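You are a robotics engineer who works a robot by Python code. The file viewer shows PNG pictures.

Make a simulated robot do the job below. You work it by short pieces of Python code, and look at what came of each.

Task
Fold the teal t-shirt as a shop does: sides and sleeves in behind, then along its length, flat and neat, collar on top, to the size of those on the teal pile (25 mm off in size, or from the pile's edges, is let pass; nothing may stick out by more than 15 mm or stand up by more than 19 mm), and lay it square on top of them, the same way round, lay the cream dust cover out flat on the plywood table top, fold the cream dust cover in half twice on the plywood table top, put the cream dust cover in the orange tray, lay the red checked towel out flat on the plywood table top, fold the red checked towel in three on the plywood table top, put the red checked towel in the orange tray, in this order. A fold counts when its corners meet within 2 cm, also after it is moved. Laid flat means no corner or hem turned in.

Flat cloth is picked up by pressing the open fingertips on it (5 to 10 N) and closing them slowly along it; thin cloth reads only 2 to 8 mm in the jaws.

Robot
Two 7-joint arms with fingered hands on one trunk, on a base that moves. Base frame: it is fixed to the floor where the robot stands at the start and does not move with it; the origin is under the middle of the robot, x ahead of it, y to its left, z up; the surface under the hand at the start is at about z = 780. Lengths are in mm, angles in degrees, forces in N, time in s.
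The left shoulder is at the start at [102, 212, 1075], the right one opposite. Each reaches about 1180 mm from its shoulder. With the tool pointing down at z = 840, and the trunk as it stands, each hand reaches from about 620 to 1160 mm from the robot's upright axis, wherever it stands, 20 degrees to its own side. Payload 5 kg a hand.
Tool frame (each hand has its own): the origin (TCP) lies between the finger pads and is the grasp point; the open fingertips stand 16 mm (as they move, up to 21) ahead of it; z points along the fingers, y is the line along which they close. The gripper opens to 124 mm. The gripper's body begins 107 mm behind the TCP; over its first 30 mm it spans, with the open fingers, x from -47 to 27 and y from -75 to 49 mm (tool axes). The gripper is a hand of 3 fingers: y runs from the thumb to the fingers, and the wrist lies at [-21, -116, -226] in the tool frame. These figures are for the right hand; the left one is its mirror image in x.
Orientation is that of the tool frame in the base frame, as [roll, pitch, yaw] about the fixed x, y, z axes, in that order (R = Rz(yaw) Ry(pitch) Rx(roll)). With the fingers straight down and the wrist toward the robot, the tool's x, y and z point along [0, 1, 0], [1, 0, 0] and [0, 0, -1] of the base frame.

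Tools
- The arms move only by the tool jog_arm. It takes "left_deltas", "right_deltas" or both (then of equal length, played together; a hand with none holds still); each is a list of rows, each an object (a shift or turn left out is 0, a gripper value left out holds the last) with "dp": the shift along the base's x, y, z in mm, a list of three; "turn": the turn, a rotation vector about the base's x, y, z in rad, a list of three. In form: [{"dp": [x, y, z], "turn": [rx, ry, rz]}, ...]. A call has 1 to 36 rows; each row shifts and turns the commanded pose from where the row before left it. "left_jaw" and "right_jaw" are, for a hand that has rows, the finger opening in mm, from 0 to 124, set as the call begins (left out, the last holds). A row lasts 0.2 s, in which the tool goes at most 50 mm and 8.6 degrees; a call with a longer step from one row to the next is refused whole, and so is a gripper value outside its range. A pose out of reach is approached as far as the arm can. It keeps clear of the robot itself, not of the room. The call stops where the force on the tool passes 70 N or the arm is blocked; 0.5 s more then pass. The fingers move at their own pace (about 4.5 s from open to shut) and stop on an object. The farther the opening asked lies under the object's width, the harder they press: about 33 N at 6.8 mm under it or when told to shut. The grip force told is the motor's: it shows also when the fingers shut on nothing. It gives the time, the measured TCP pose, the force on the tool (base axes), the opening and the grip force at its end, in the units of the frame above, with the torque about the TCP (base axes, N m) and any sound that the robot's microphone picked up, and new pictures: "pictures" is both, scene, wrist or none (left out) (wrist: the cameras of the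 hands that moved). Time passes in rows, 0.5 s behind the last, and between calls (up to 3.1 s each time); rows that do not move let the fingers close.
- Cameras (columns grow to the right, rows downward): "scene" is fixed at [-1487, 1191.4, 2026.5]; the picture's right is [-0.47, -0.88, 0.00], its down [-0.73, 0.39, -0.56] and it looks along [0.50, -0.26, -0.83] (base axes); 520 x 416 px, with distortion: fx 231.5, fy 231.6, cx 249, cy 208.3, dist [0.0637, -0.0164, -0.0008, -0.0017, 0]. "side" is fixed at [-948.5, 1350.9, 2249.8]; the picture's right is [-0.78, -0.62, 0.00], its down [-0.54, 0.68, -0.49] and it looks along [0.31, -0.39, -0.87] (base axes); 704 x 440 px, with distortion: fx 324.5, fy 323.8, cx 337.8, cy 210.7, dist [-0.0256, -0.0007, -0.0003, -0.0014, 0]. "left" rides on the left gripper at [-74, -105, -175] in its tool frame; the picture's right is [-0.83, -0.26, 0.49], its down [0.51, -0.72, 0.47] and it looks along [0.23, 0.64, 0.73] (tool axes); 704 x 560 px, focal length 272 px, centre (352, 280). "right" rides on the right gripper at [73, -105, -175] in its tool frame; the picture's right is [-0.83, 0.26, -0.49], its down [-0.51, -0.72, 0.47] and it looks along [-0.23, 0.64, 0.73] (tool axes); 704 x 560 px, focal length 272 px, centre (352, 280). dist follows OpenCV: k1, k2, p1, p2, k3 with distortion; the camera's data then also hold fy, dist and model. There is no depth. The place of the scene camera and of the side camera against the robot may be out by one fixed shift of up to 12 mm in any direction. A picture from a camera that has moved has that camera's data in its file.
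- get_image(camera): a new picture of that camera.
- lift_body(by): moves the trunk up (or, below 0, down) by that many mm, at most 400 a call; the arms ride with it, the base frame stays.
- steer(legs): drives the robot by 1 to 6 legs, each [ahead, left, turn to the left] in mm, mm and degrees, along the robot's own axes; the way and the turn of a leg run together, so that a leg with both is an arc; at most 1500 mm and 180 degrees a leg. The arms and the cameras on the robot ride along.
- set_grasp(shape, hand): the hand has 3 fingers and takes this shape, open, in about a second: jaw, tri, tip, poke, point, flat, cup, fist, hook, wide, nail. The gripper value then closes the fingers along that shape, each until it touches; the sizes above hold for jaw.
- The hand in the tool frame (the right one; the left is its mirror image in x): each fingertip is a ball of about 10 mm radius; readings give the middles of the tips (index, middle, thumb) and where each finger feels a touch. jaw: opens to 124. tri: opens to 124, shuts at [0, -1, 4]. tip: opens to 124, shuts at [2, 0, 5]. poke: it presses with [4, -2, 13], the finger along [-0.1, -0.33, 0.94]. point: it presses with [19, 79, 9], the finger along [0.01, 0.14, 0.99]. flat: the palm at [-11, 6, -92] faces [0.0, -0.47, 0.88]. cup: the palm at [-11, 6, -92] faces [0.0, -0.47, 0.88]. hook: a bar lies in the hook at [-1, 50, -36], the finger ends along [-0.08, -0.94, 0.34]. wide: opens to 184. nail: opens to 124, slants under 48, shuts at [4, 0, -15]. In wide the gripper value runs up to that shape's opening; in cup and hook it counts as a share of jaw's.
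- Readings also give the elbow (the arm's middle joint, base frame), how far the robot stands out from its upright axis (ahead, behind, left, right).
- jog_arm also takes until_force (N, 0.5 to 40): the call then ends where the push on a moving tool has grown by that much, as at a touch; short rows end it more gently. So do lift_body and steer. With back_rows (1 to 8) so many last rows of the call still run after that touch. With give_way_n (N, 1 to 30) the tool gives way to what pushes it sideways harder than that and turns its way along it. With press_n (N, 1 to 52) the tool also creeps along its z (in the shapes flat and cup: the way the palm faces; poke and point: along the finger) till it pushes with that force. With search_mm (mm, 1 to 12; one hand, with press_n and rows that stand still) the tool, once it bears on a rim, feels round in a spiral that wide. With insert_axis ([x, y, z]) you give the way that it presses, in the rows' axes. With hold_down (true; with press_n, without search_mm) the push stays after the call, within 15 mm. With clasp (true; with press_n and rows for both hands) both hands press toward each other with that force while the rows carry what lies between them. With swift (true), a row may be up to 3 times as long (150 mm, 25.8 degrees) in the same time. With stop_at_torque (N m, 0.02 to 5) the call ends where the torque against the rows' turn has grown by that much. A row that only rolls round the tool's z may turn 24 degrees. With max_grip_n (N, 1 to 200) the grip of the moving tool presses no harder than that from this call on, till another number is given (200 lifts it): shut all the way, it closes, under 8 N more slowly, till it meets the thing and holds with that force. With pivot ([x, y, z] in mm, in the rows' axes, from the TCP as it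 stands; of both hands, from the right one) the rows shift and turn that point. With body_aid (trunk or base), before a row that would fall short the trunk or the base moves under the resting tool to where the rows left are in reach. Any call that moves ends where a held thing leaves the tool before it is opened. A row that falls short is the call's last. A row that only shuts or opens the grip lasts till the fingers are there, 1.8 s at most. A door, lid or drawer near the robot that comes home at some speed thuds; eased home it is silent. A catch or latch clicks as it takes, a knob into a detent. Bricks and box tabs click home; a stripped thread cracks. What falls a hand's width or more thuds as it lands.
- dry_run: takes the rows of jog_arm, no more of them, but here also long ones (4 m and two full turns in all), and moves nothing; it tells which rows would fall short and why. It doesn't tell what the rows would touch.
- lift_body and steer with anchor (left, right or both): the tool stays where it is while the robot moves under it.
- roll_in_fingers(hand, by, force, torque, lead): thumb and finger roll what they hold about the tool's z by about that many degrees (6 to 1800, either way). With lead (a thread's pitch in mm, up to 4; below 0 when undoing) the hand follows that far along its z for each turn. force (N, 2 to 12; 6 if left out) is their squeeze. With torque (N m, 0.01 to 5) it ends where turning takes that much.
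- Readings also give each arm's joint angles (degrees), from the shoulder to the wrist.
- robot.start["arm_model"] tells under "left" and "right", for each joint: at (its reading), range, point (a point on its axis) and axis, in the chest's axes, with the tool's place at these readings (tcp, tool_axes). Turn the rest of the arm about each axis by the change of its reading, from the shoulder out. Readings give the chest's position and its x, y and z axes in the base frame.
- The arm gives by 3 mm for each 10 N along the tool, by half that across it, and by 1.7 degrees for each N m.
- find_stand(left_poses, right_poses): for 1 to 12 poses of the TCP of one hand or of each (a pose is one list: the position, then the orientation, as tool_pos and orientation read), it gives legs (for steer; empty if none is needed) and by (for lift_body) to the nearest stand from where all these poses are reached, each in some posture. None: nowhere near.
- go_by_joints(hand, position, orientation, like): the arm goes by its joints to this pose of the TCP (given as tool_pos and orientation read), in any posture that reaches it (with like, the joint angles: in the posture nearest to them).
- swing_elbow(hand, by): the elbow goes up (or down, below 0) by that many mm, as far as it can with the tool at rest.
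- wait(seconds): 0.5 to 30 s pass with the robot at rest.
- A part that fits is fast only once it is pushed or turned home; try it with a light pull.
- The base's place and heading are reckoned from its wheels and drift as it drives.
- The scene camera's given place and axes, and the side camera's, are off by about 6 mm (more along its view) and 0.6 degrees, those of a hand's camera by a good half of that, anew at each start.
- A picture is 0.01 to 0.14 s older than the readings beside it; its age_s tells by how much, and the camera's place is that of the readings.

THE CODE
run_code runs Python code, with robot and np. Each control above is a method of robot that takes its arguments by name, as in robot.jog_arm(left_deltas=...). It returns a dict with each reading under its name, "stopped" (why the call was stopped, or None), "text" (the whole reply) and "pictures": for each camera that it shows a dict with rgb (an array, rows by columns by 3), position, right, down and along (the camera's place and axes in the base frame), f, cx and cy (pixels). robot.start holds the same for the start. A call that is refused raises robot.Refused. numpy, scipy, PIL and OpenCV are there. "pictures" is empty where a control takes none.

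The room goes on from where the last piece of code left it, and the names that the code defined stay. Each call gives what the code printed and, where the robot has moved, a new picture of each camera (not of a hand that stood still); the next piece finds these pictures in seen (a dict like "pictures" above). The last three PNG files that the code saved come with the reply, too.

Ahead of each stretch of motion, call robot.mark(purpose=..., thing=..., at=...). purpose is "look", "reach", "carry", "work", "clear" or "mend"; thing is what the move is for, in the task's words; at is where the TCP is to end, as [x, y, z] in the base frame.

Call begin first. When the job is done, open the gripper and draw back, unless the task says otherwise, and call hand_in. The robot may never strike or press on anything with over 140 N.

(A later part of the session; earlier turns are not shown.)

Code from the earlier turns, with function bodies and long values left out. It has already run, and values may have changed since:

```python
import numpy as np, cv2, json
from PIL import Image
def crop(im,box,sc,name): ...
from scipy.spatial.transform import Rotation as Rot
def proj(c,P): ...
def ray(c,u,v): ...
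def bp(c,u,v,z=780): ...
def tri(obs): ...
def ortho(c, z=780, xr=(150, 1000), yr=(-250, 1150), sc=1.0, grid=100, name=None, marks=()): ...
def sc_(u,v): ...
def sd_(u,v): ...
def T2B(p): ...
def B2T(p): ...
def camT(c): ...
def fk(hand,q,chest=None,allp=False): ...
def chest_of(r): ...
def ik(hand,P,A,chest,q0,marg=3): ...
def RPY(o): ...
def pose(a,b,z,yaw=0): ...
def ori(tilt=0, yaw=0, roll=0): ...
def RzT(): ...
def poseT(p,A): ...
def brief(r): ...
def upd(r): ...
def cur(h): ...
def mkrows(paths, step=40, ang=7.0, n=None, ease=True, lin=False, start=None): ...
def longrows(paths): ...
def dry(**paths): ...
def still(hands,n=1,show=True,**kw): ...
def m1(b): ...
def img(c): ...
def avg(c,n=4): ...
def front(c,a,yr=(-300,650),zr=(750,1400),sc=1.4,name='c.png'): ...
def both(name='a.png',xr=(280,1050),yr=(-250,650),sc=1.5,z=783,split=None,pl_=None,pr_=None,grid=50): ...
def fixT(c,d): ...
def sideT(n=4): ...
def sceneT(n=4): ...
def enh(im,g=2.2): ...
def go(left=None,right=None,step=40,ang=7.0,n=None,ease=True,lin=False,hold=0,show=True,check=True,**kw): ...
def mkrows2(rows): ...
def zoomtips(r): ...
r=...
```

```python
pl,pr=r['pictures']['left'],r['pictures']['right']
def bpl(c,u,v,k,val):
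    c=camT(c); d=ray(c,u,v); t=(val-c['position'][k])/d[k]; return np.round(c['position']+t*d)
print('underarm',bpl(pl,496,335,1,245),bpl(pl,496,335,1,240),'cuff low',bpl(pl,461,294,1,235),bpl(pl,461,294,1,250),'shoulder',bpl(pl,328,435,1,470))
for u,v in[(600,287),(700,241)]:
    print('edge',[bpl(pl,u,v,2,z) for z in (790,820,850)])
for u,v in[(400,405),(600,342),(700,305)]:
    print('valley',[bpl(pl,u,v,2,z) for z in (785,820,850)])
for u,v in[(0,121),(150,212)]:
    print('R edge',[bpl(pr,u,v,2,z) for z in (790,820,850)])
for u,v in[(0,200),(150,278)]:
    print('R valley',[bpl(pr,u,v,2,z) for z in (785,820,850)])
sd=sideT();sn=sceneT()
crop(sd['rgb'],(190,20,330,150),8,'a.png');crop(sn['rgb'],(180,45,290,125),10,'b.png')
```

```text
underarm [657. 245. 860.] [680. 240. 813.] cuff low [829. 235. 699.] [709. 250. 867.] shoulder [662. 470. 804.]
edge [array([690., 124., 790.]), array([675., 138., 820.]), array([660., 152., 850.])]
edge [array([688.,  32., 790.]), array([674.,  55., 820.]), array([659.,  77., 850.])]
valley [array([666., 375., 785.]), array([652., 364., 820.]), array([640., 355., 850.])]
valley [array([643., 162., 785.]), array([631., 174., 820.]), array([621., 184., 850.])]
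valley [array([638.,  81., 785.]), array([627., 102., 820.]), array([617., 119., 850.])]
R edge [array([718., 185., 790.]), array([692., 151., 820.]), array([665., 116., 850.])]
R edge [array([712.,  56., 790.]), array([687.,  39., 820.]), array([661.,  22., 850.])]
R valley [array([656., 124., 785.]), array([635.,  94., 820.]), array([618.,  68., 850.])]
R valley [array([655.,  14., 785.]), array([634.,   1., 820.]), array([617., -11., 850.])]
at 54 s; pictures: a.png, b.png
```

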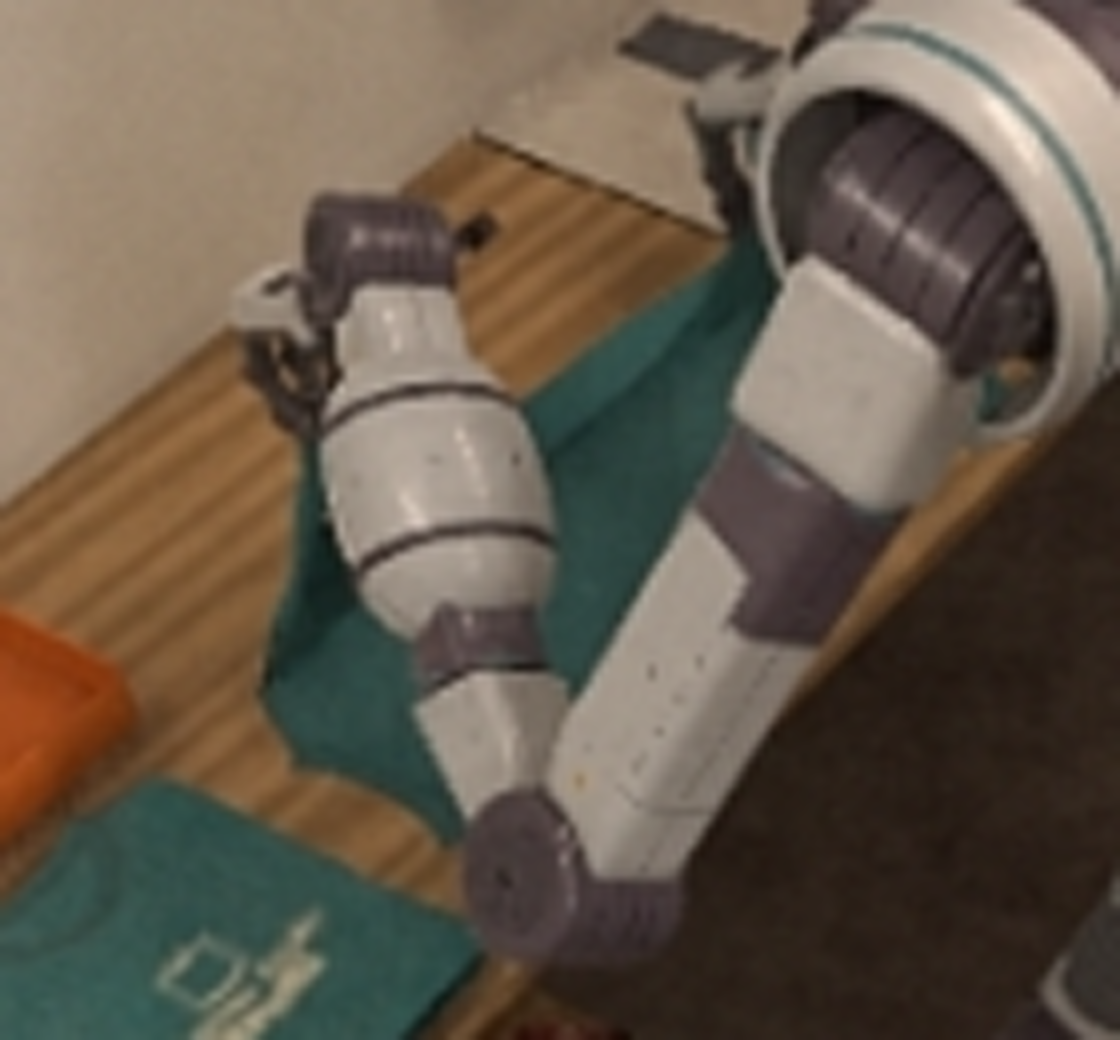

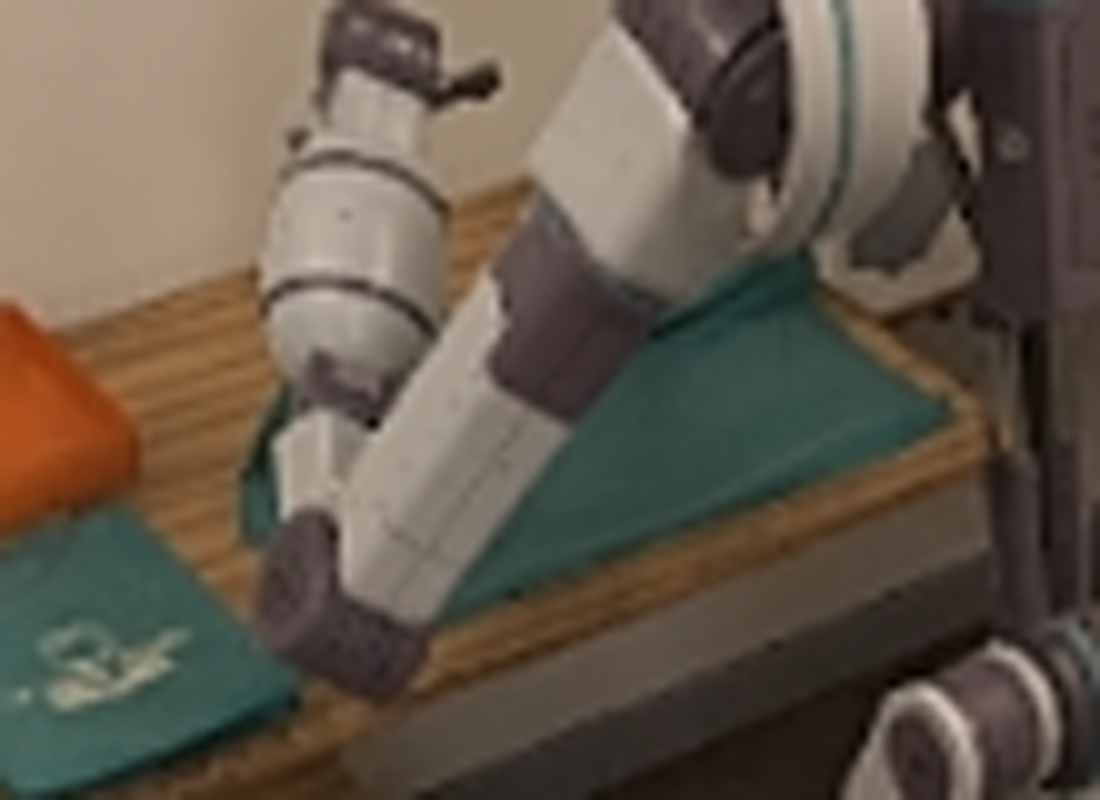

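```python
r=go(left=[([600,352,948],ori(12)),([540,353,915],ori(18)),([497,351,868],ori(24))],
     right=[([622,-151,860],ori(12)),([598,-152,850],ori(18)),([582,-151,836],ori(24))],step=20,pictures='wrist')
pl,pr=r['pictures']['left'],r['pictures']['right']
sd=sideT();sn=sceneT()
ortho(sd,z=790,xr=(280,850),yr=(-250,650),sc=1.4,grid=50,name='a.png')
Image.fromarray(enh(cv2.resize(pl['rgb'][100:500,300:704],None,fx=2.6,fy=2.6,interpolation=cv2.INTER_CUBIC),1.8)).save('b.png')
Image.fromarray(enh(cv2.resize(pr['rgb'][30:480,0:420],None,fx=2.6,fy=2.6,interpolation=cv2.INTER_CUBIC),1.8)).save('c.png')
```

```text
stopped: None | t 56.8
left T [496.4 350.9 868.2] ori [156.1, -0.5, 96.1] F [0.1, 0.1, -0.1] open 0.0 grip 32.4 q [-2.8, 37.6, -17.1, 139.1, -13.8, -57.0, 46.5] elb [-50. 635. 955.]
right T [ 582.1 -151.1  836.2] ori [155.5, -0.2, 96.6] F [0.4, 0.7, -1.4] open 0.0 grip 33.2 q [75.9, 70.6, -105.6, 126.0, -21.0, -57.9, 106.8] elb [ 208. -512. 1220.]
at 57 s; pictures: scene, right, left, side, a.png, b.png, c.png
```

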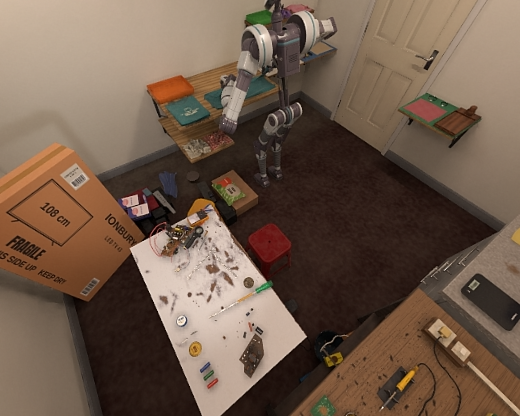

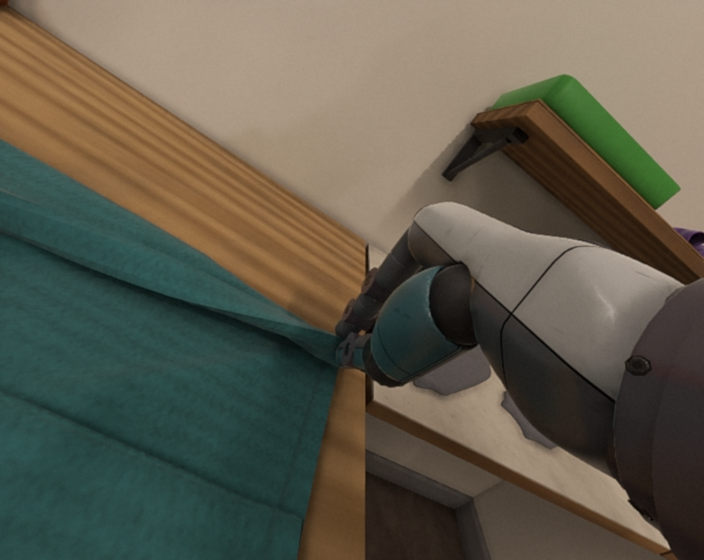

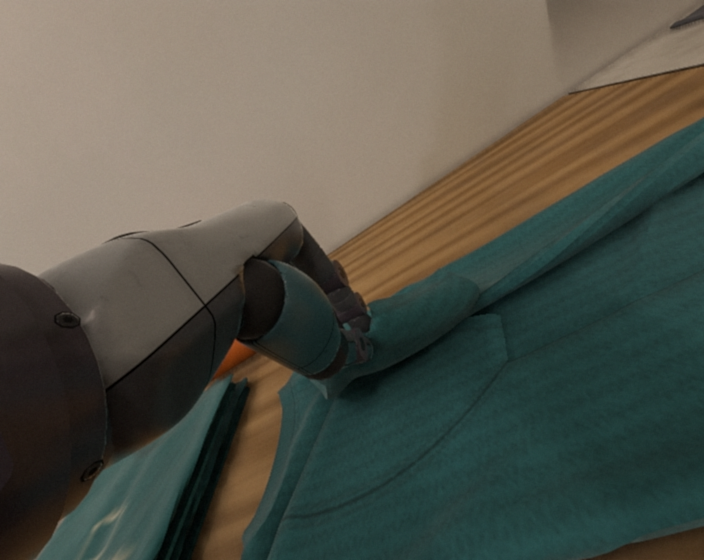

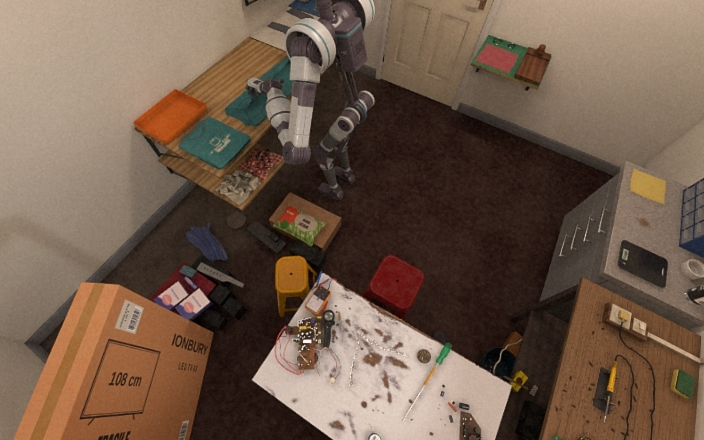

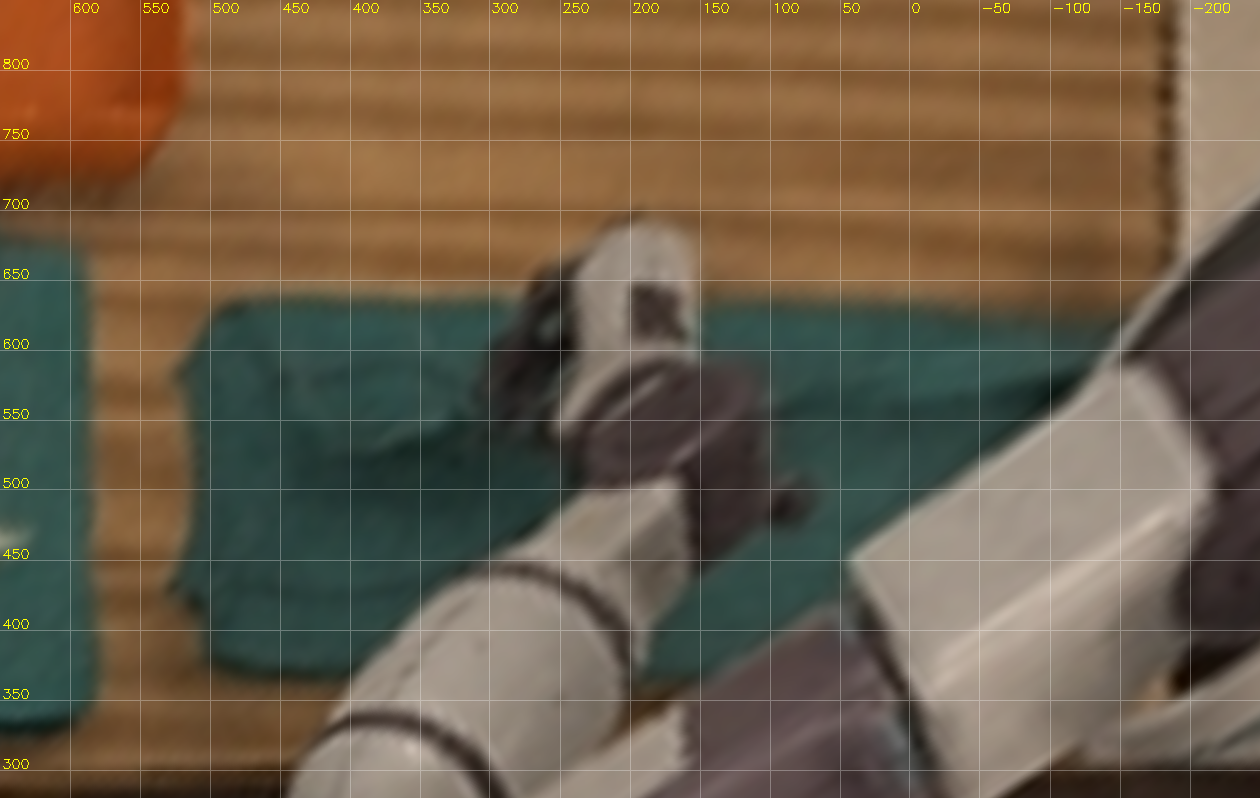

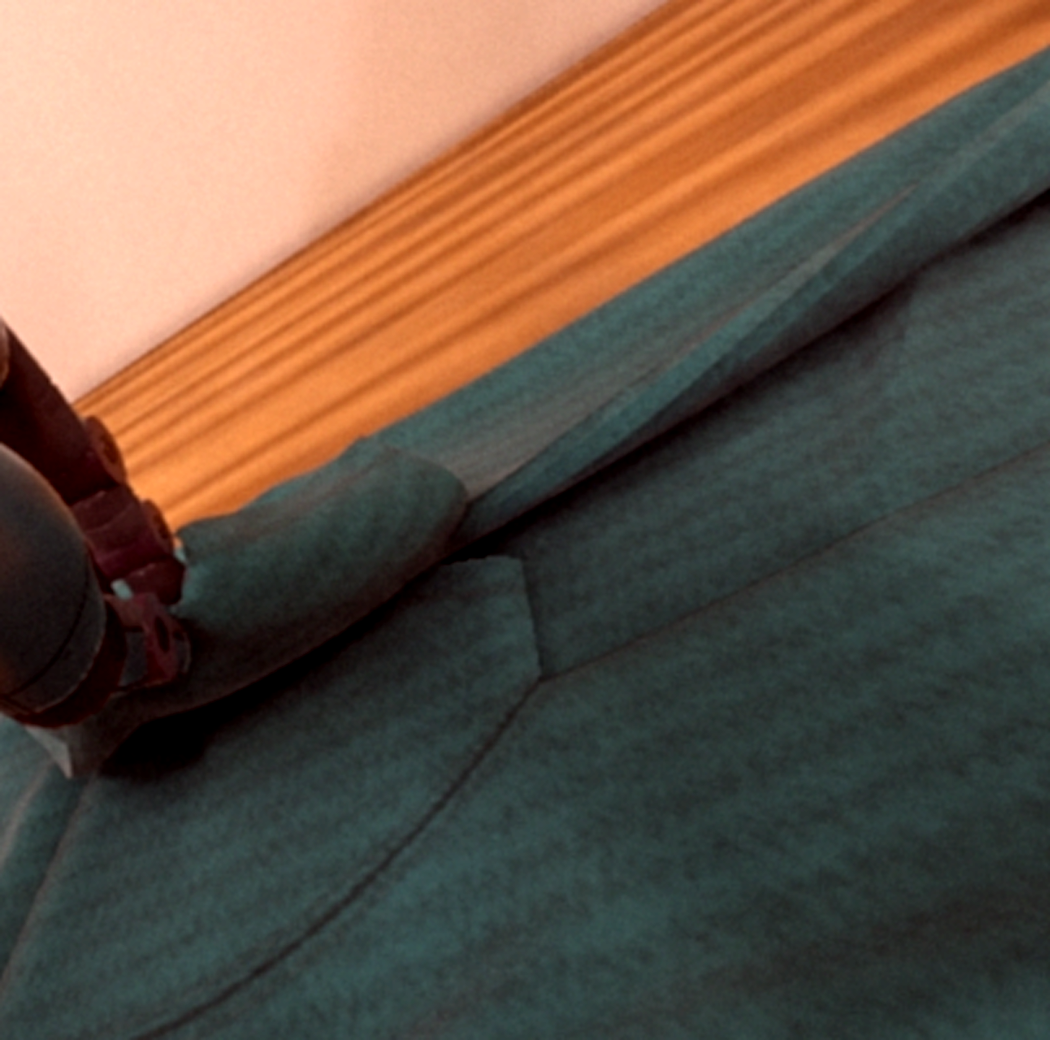

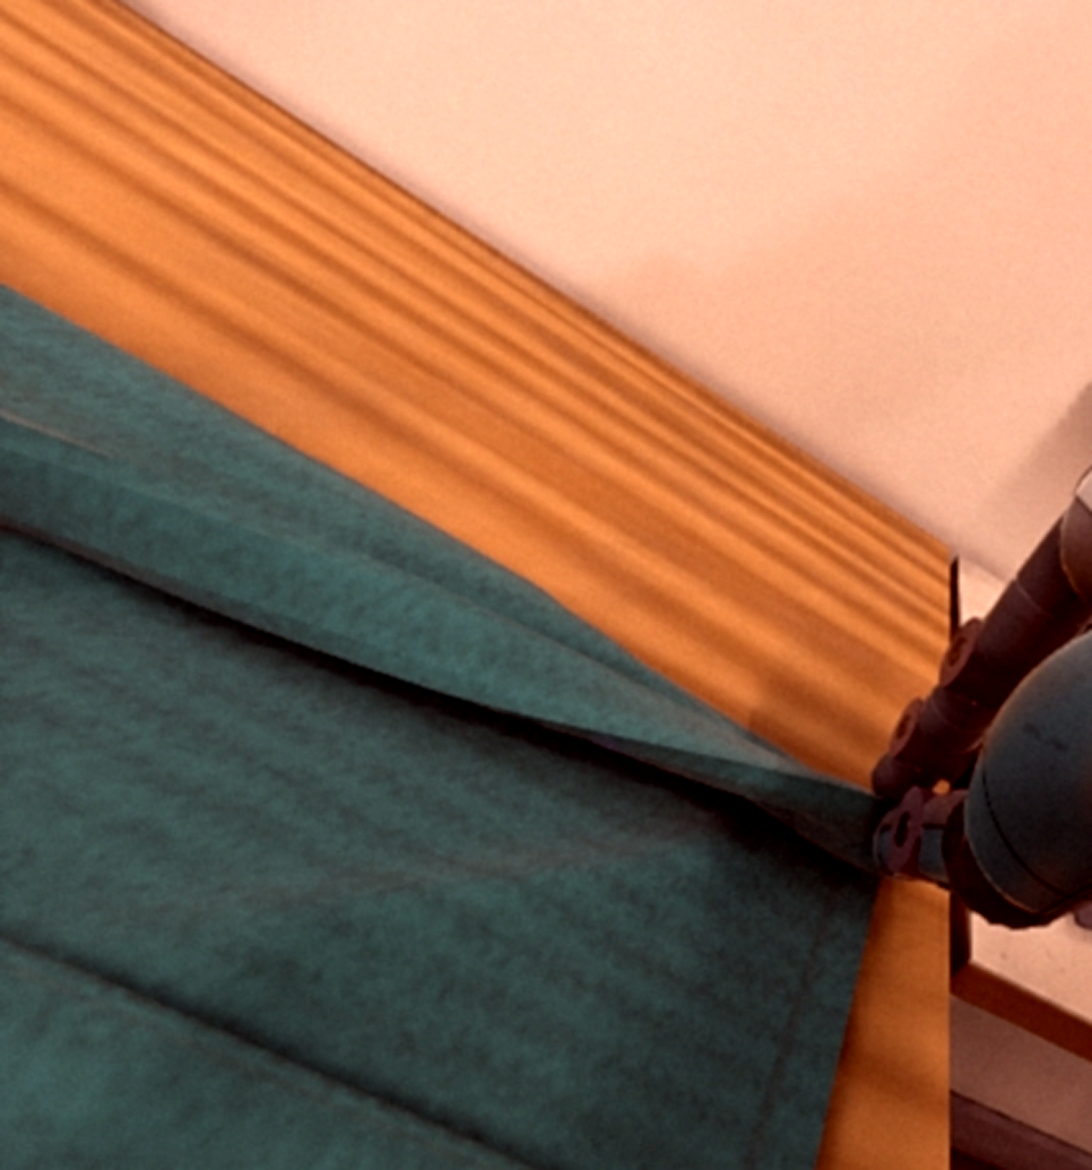

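```python
r=go(left=[([478,350,840],ori(36)),([468,348,818],ori(44))],
     right=[([582,-150,826],ori(33)),([584,-148,817],ori(40))],step=12,ang=5,pictures='wrist')
pl,pr=r['pictures']['left'],r['pictures']['right']
sd=sideT()
ortho(sd,z=790,xr=(280,850),yr=(-250,650),sc=1.4,grid=50,name='a.png')
Image.fromarray(enh(cv2.resize(pl['rgb'][100:500,300:704],None,fx=2.6,fy=2.6,interpolation=cv2.INTER_CUBIC),1.8)).save('b.png')
Image.fromarray(enh(cv2.resize(pr['rgb'][30:480,0:420],None,fx=2.6,fy=2.6,interpolation=cv2.INTER_CUBIC),1.8)).save('c.png')
```

```text
stopped: None | t 59.1
left T [467.6 347.7 817.5] ori [136.1, 0.4, 96.2] F [0.3, 0.3, 0.1] open 0.0 grip 33.3 q [-19.8, 16.5, -6.9, 128.5, -52.0, -17.5, 62.4] elb [-198.  483.  941.]
right T [ 583.3 -148.2  816.8] ori [140.2, 0.2, 96.2] F [0.7, 1.0, -1.7] open 0.0 grip 32.7 q [67.7, 66.5, -107.0, 120.5, -46.1, -67.5, 120.6] elb [ 214. -497. 1180.]
at 59 s; pictures: scene, right, left, side, a.png, b.png, c.png
```

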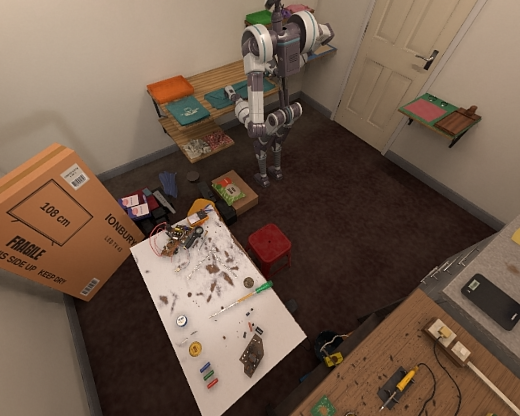

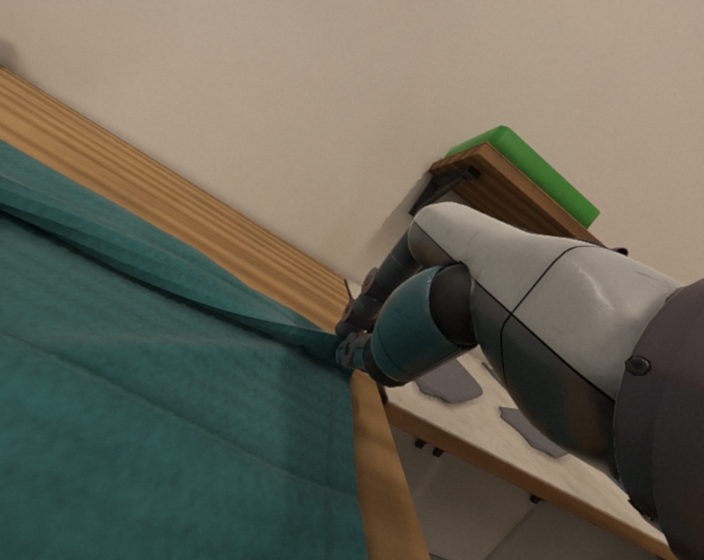

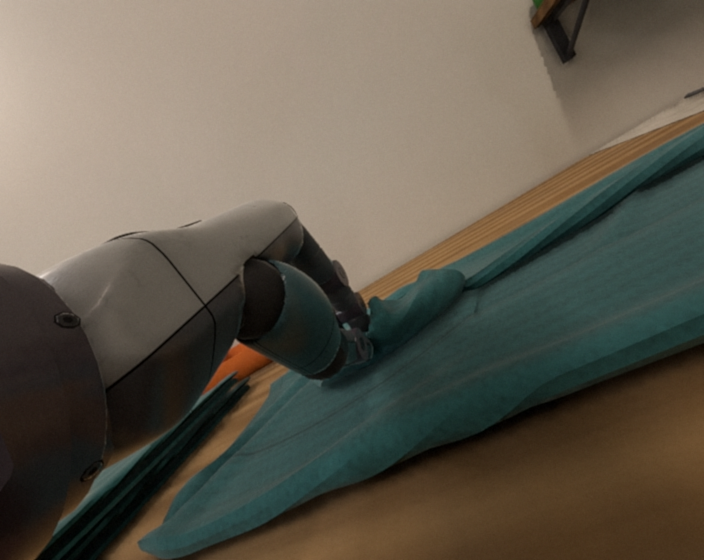

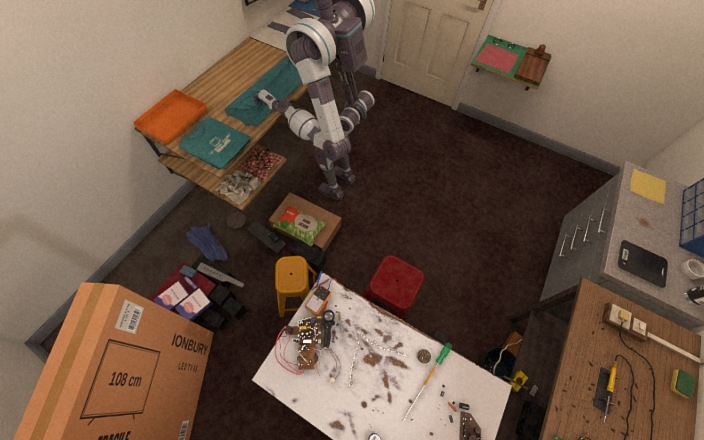

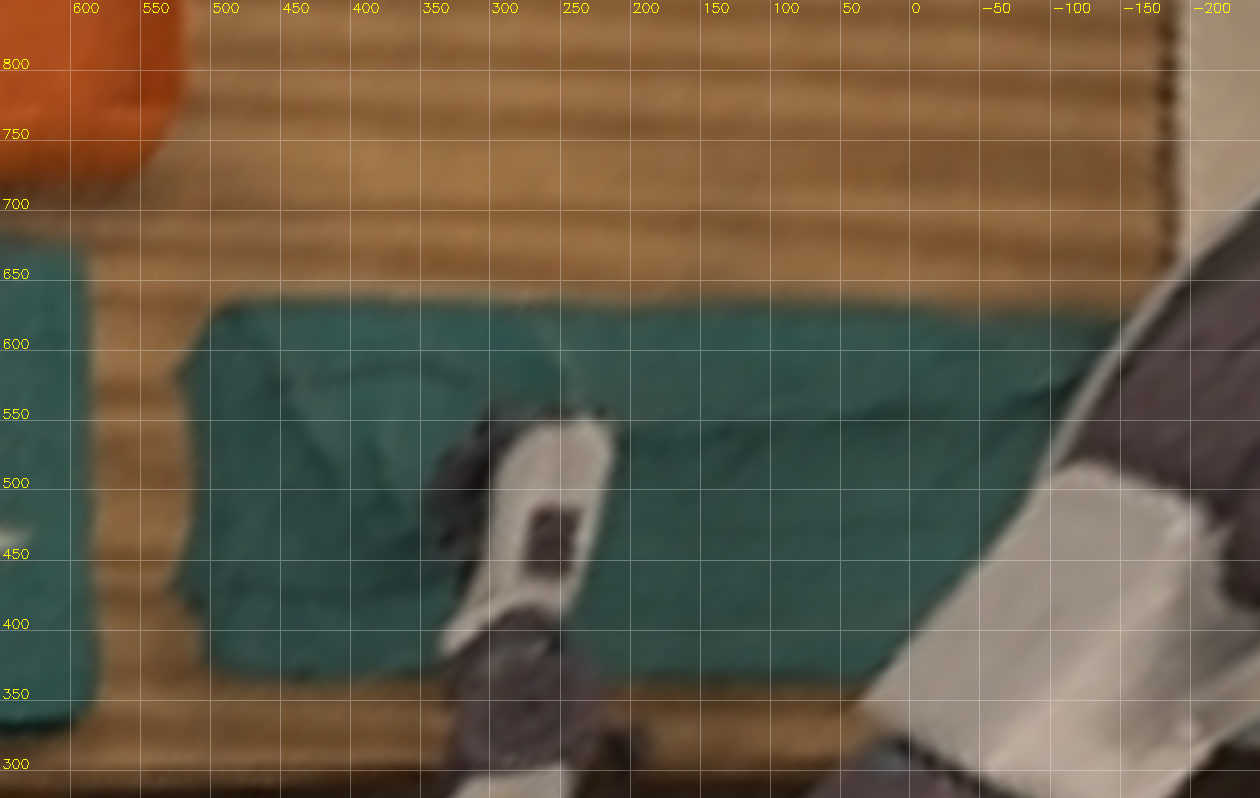

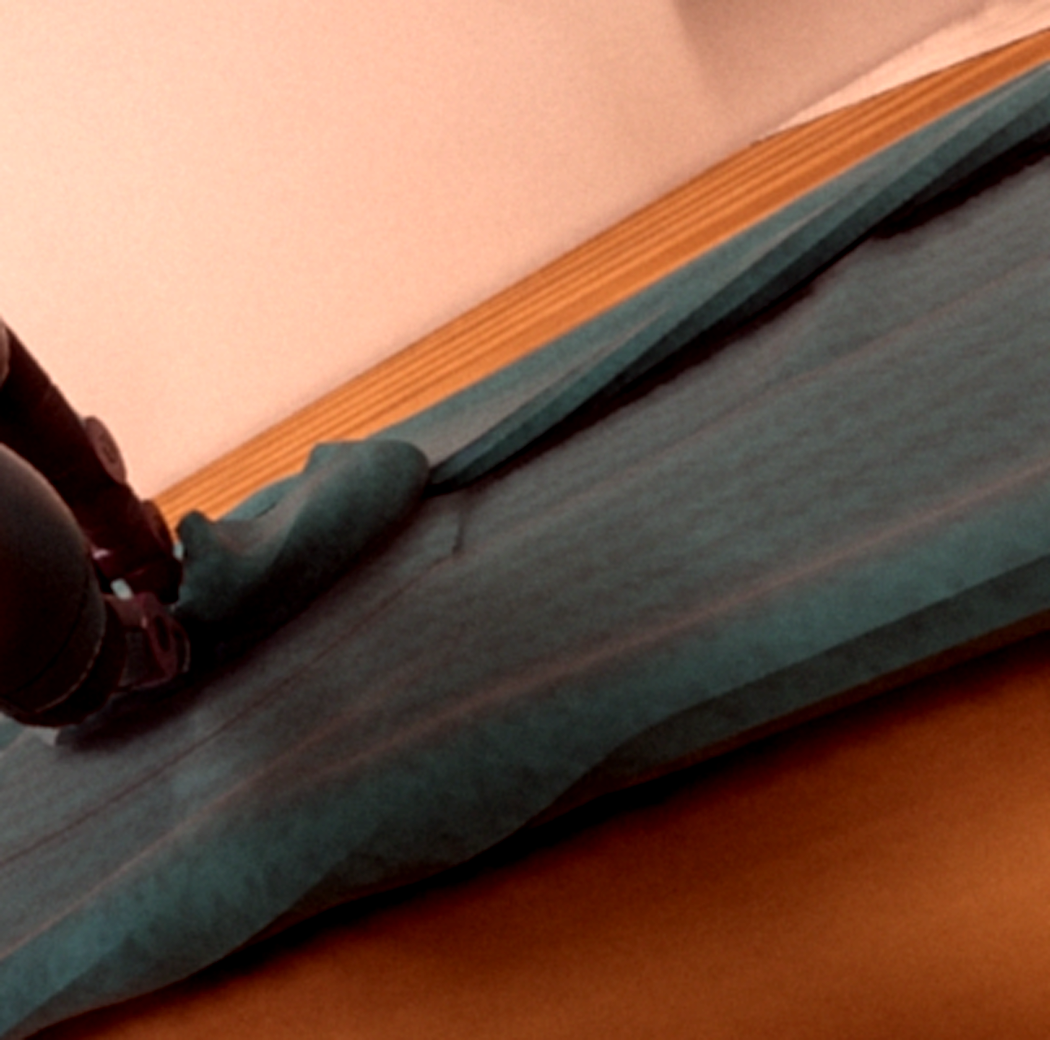

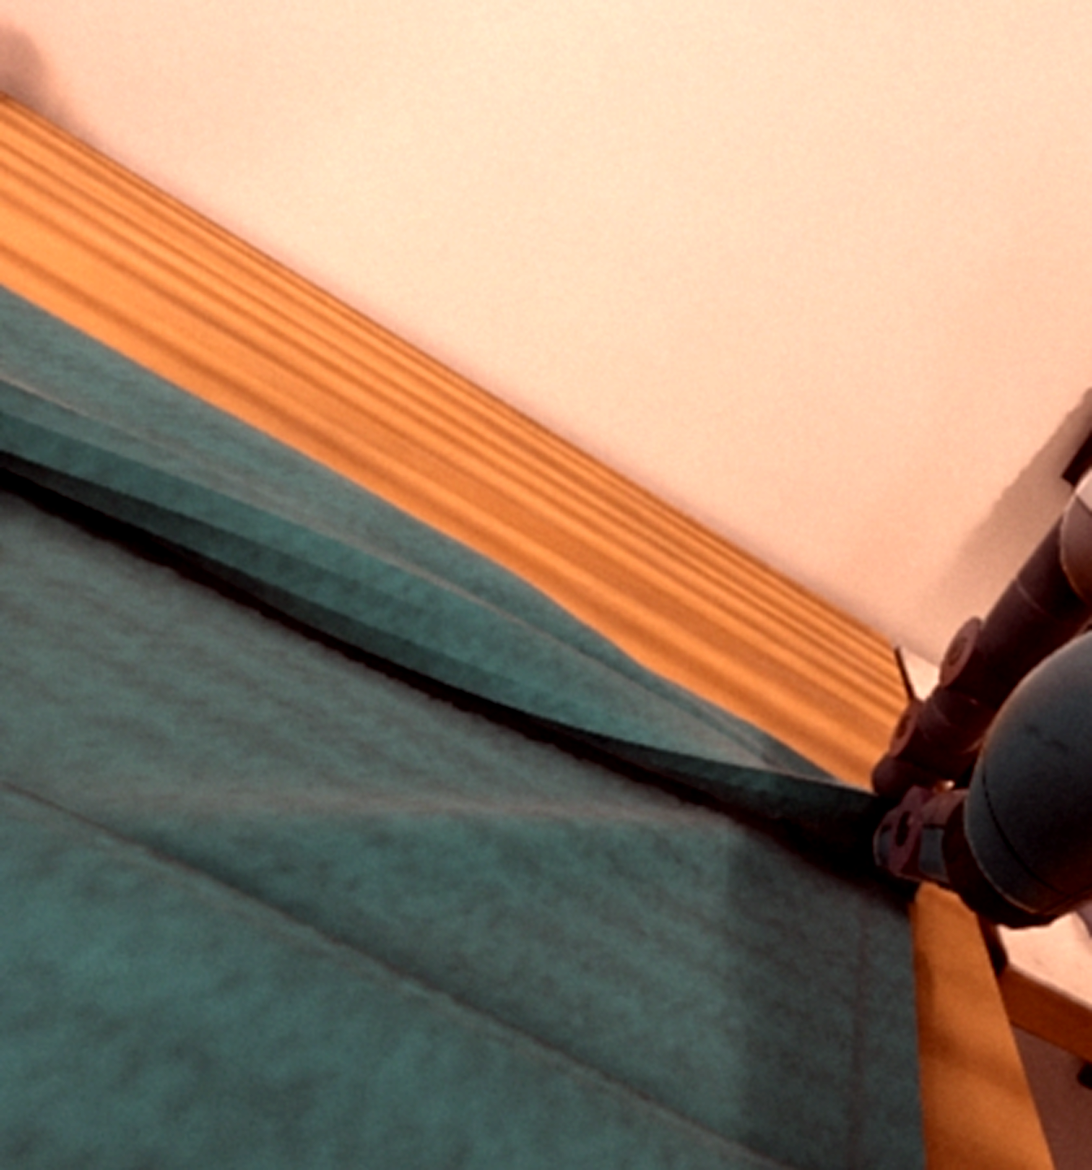

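```python
robot.mark(purpose='clear',thing='teal t-shirt',at=list(T2B([440,348,850])))
r=go(left=[([462,348,822],ori(44))],right=[([580,-148,821],ori(40))],n=2,hold=3,left_jaw=26,right_jaw=26)
r=go(left=[([438,348,828],ori(42)),([430,348,860],ori(38))],right=[([556,-148,828],ori(38)),([545,-148,860],ori(32))],step=18)
robot.mark(purpose='reach',thing='teal t-shirt',at=list(T2B([610,480,800])))
r=upd(robot.steer(legs=[[-150,0,0]],anchor='both')); brief(r)
pl,pr=img('left'),img('right')
sd=sideT()
ortho(sd,z=790,xr=(280,850),yr=(-250,650),sc=1.4,grid=50,name='a.png')
Image.fromarray(enh(cv2.resize(pl['rgb'][100:500,300:704],None,fx=2.6,fy=2.6,interpolation=cv2.INTER_CUBIC),1.8)).save('b.png')
Image.fromarray(enh(cv2.resize(pr['rgb'][30:480,0:420],None,fx=2.6,fy=2.6,interpolation=cv2.INTER_CUBIC),1.8)).save('c.png')
```

```text
stopped: None | t 60.6
left T [462.6 347.7 822.3] ori [135.9, -0.1, 96.3] F [0.2, 0.4, 0.3] open 24.9 grip 0.0 q [-20.7, 16.2, -6.6, 129.4, -52.4, -17.2, 62.1] elb [-205.  480.  944.]
right T [ 580.8 -147.5  820.1] ori [140.2, 0.2, 96.2] F [0.9, 0.8, -2.2] open 27.3 grip 0.2 q [67.6, 66.8, -107.0, 121.1, -45.9, -67.7, 120.2] elb [ 212. -498. 1181.]
stopped: None | t 62.3
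left T [429.7 348.2 859.5] ori [141.8, 0.1, 96.5] F [0.3, 0.1, -0.2] open 24.9 grip 0.2 q [-22.9, 26.5, -10.6, 138.7, -42.7, -31.9, 58.1] elb [-201.  558.  977.]
right T [ 544.8 -148.5  860. ] ori [147.8, -0.5, 96.5] F [0.5, 0.8, -1.8] open 27.0 grip 0.1 q [70.9, 73.3, -106.1, 130.8, -34.9, -64.0, 112.5] elb [ 181. -521. 1220.]
stopped: None | t 66.3
left T [428.1 347.3 860. ] ori [141.8, 0.1, 96.4] F [0.3, 0.4, 0.1] open 24.9 grip 0.0 q [0.7, 29.9, -16.5, 127.7, -28.3, -39.7, 52.2] elb [-187.  581.  917.]
right T [ 542.8 -149.8  860.7] ori [148.0, -0.3, 96.3] F [0.6, 0.8, -1.5] open 27.0 grip 0.1 q [78.6, 64.2, -101.8, 115.2, -22.6, -54.2, 109.2] elb [ 104. -488. 1207.]
at 66 s; pictures: scene, right, left, side, a.png, b.png, c.png
```

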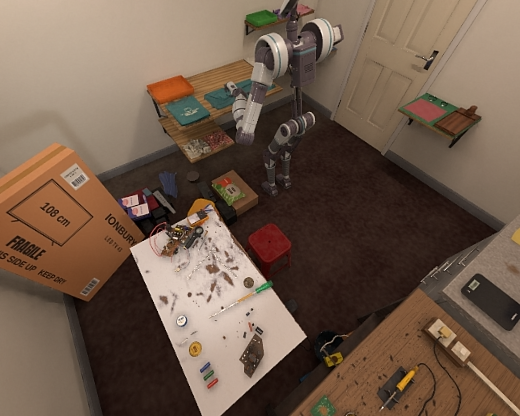

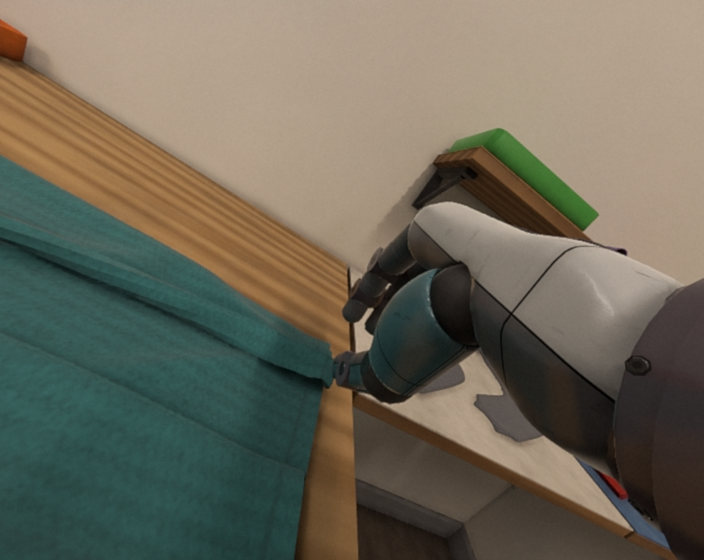

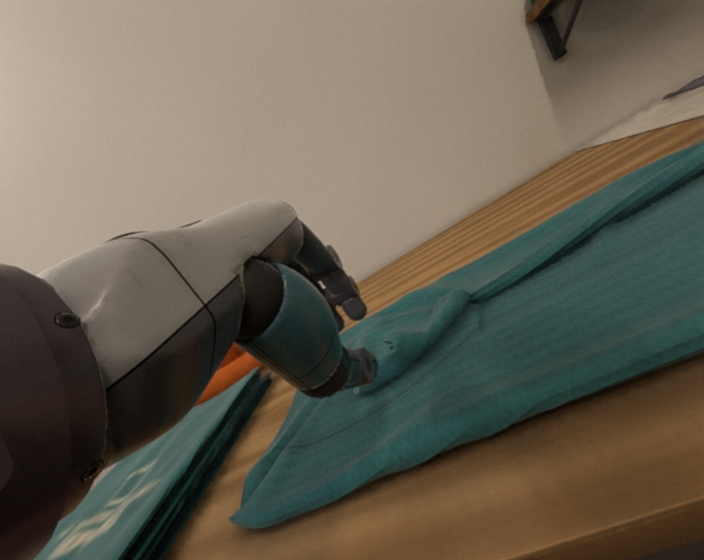

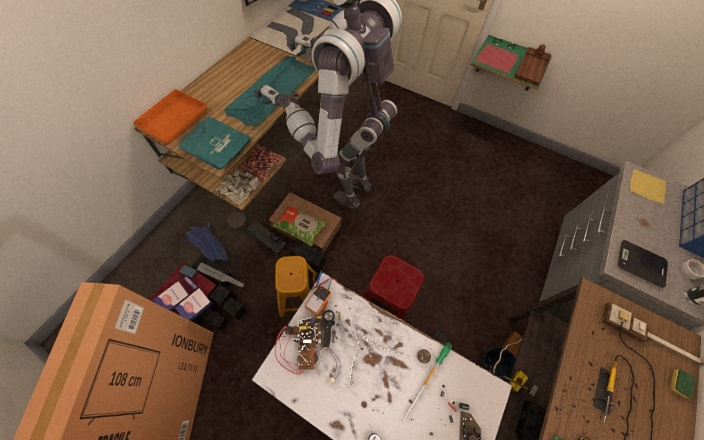

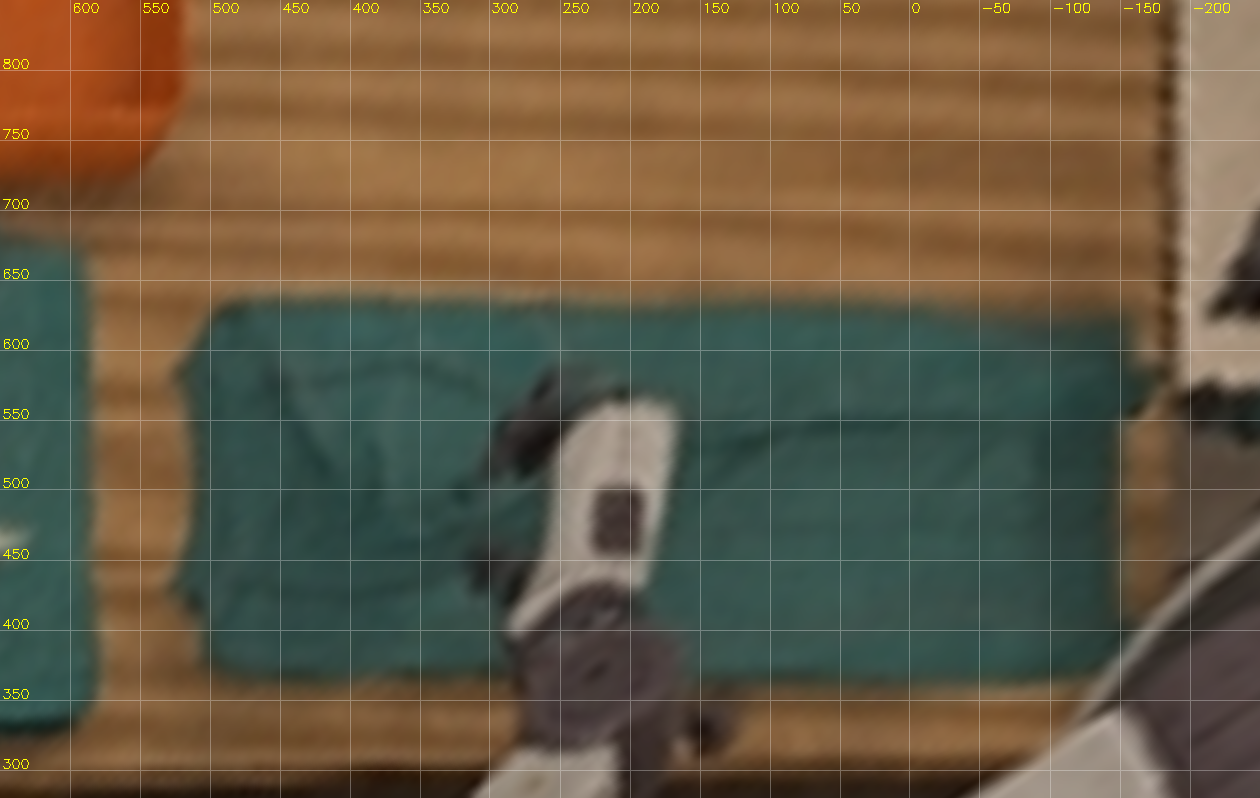

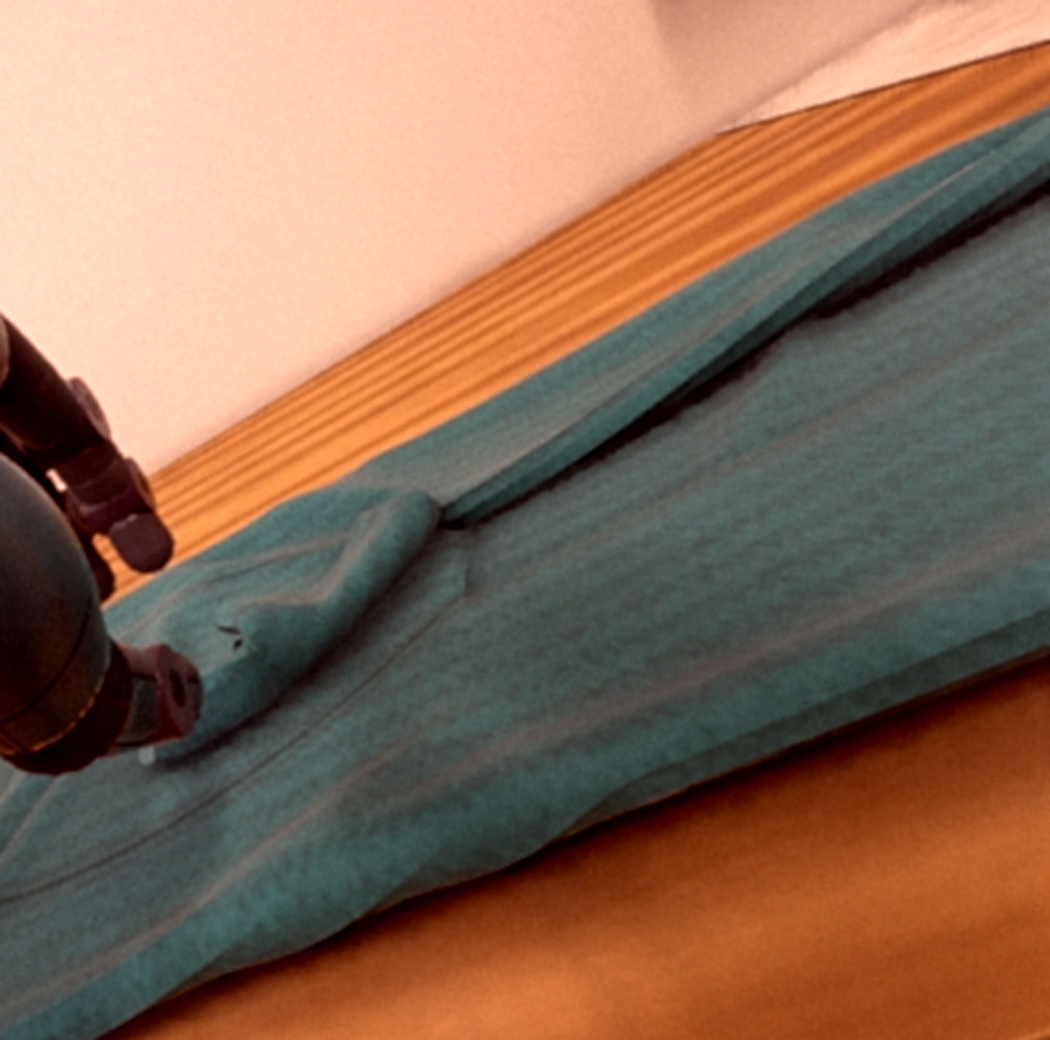

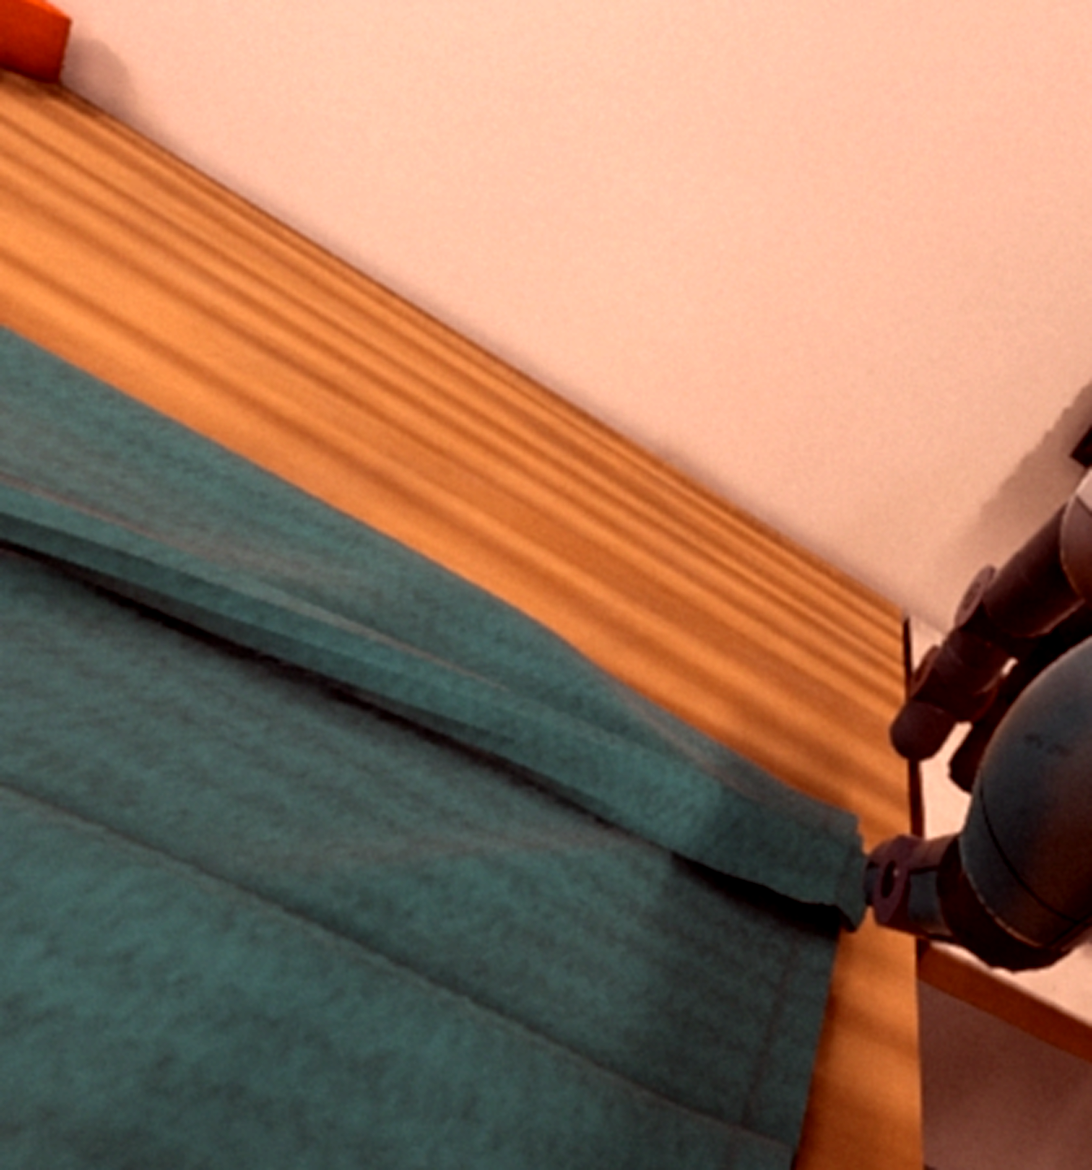

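```python
r=go(left=[([470,400,930],ori(15,-15)),([530,460,950],ori(0,-45))],right=[([500,-130,920],ori(12)),([450,-70,950],ori(0,-10))],step=35,left_jaw=36,right_jaw=36,pictures='wrist')
pl,pr=avg('left',3),avg('right',3)
def oe(c,name,z=788,xr=(330,700),yr=(-220,560),sc=2,grid=50,g=2.2):
    d=dict(c); d['rgb']=enh(c['rgb'],g); ortho(d,z=z,xr=xr,yr=yr,sc=sc,grid=grid,name=name)
oe(camT(pl),'a.png');oe(camT(pr),'b.png');oe(sideT(6),'c.png')
```

```text
stopped: None | t 68.9
left T [529.8 460.2 950.3] ori [-179.9, -0.1, 51.1] F [0.0, 0.1, 0.1] open 36.0 grip 0.0 q [51.4, 59.9, -36.1, 104.7, 76.2, -62.0, -16.1] elb [  69.  754. 1131.]
right T [450.2 -69.7 949.7] ori [179.8, 0.0, 86.3] F [-0.1, 0.1, 0.0] open 35.1 grip 0.1 q [97.2, 59.7, -100.8, 129.3, 35.2, -75.7, 90.5] elb [ 164. -468. 1274.]
at 69 s; pictures: scene, right, left, side, a.png, b.png, c.png
```

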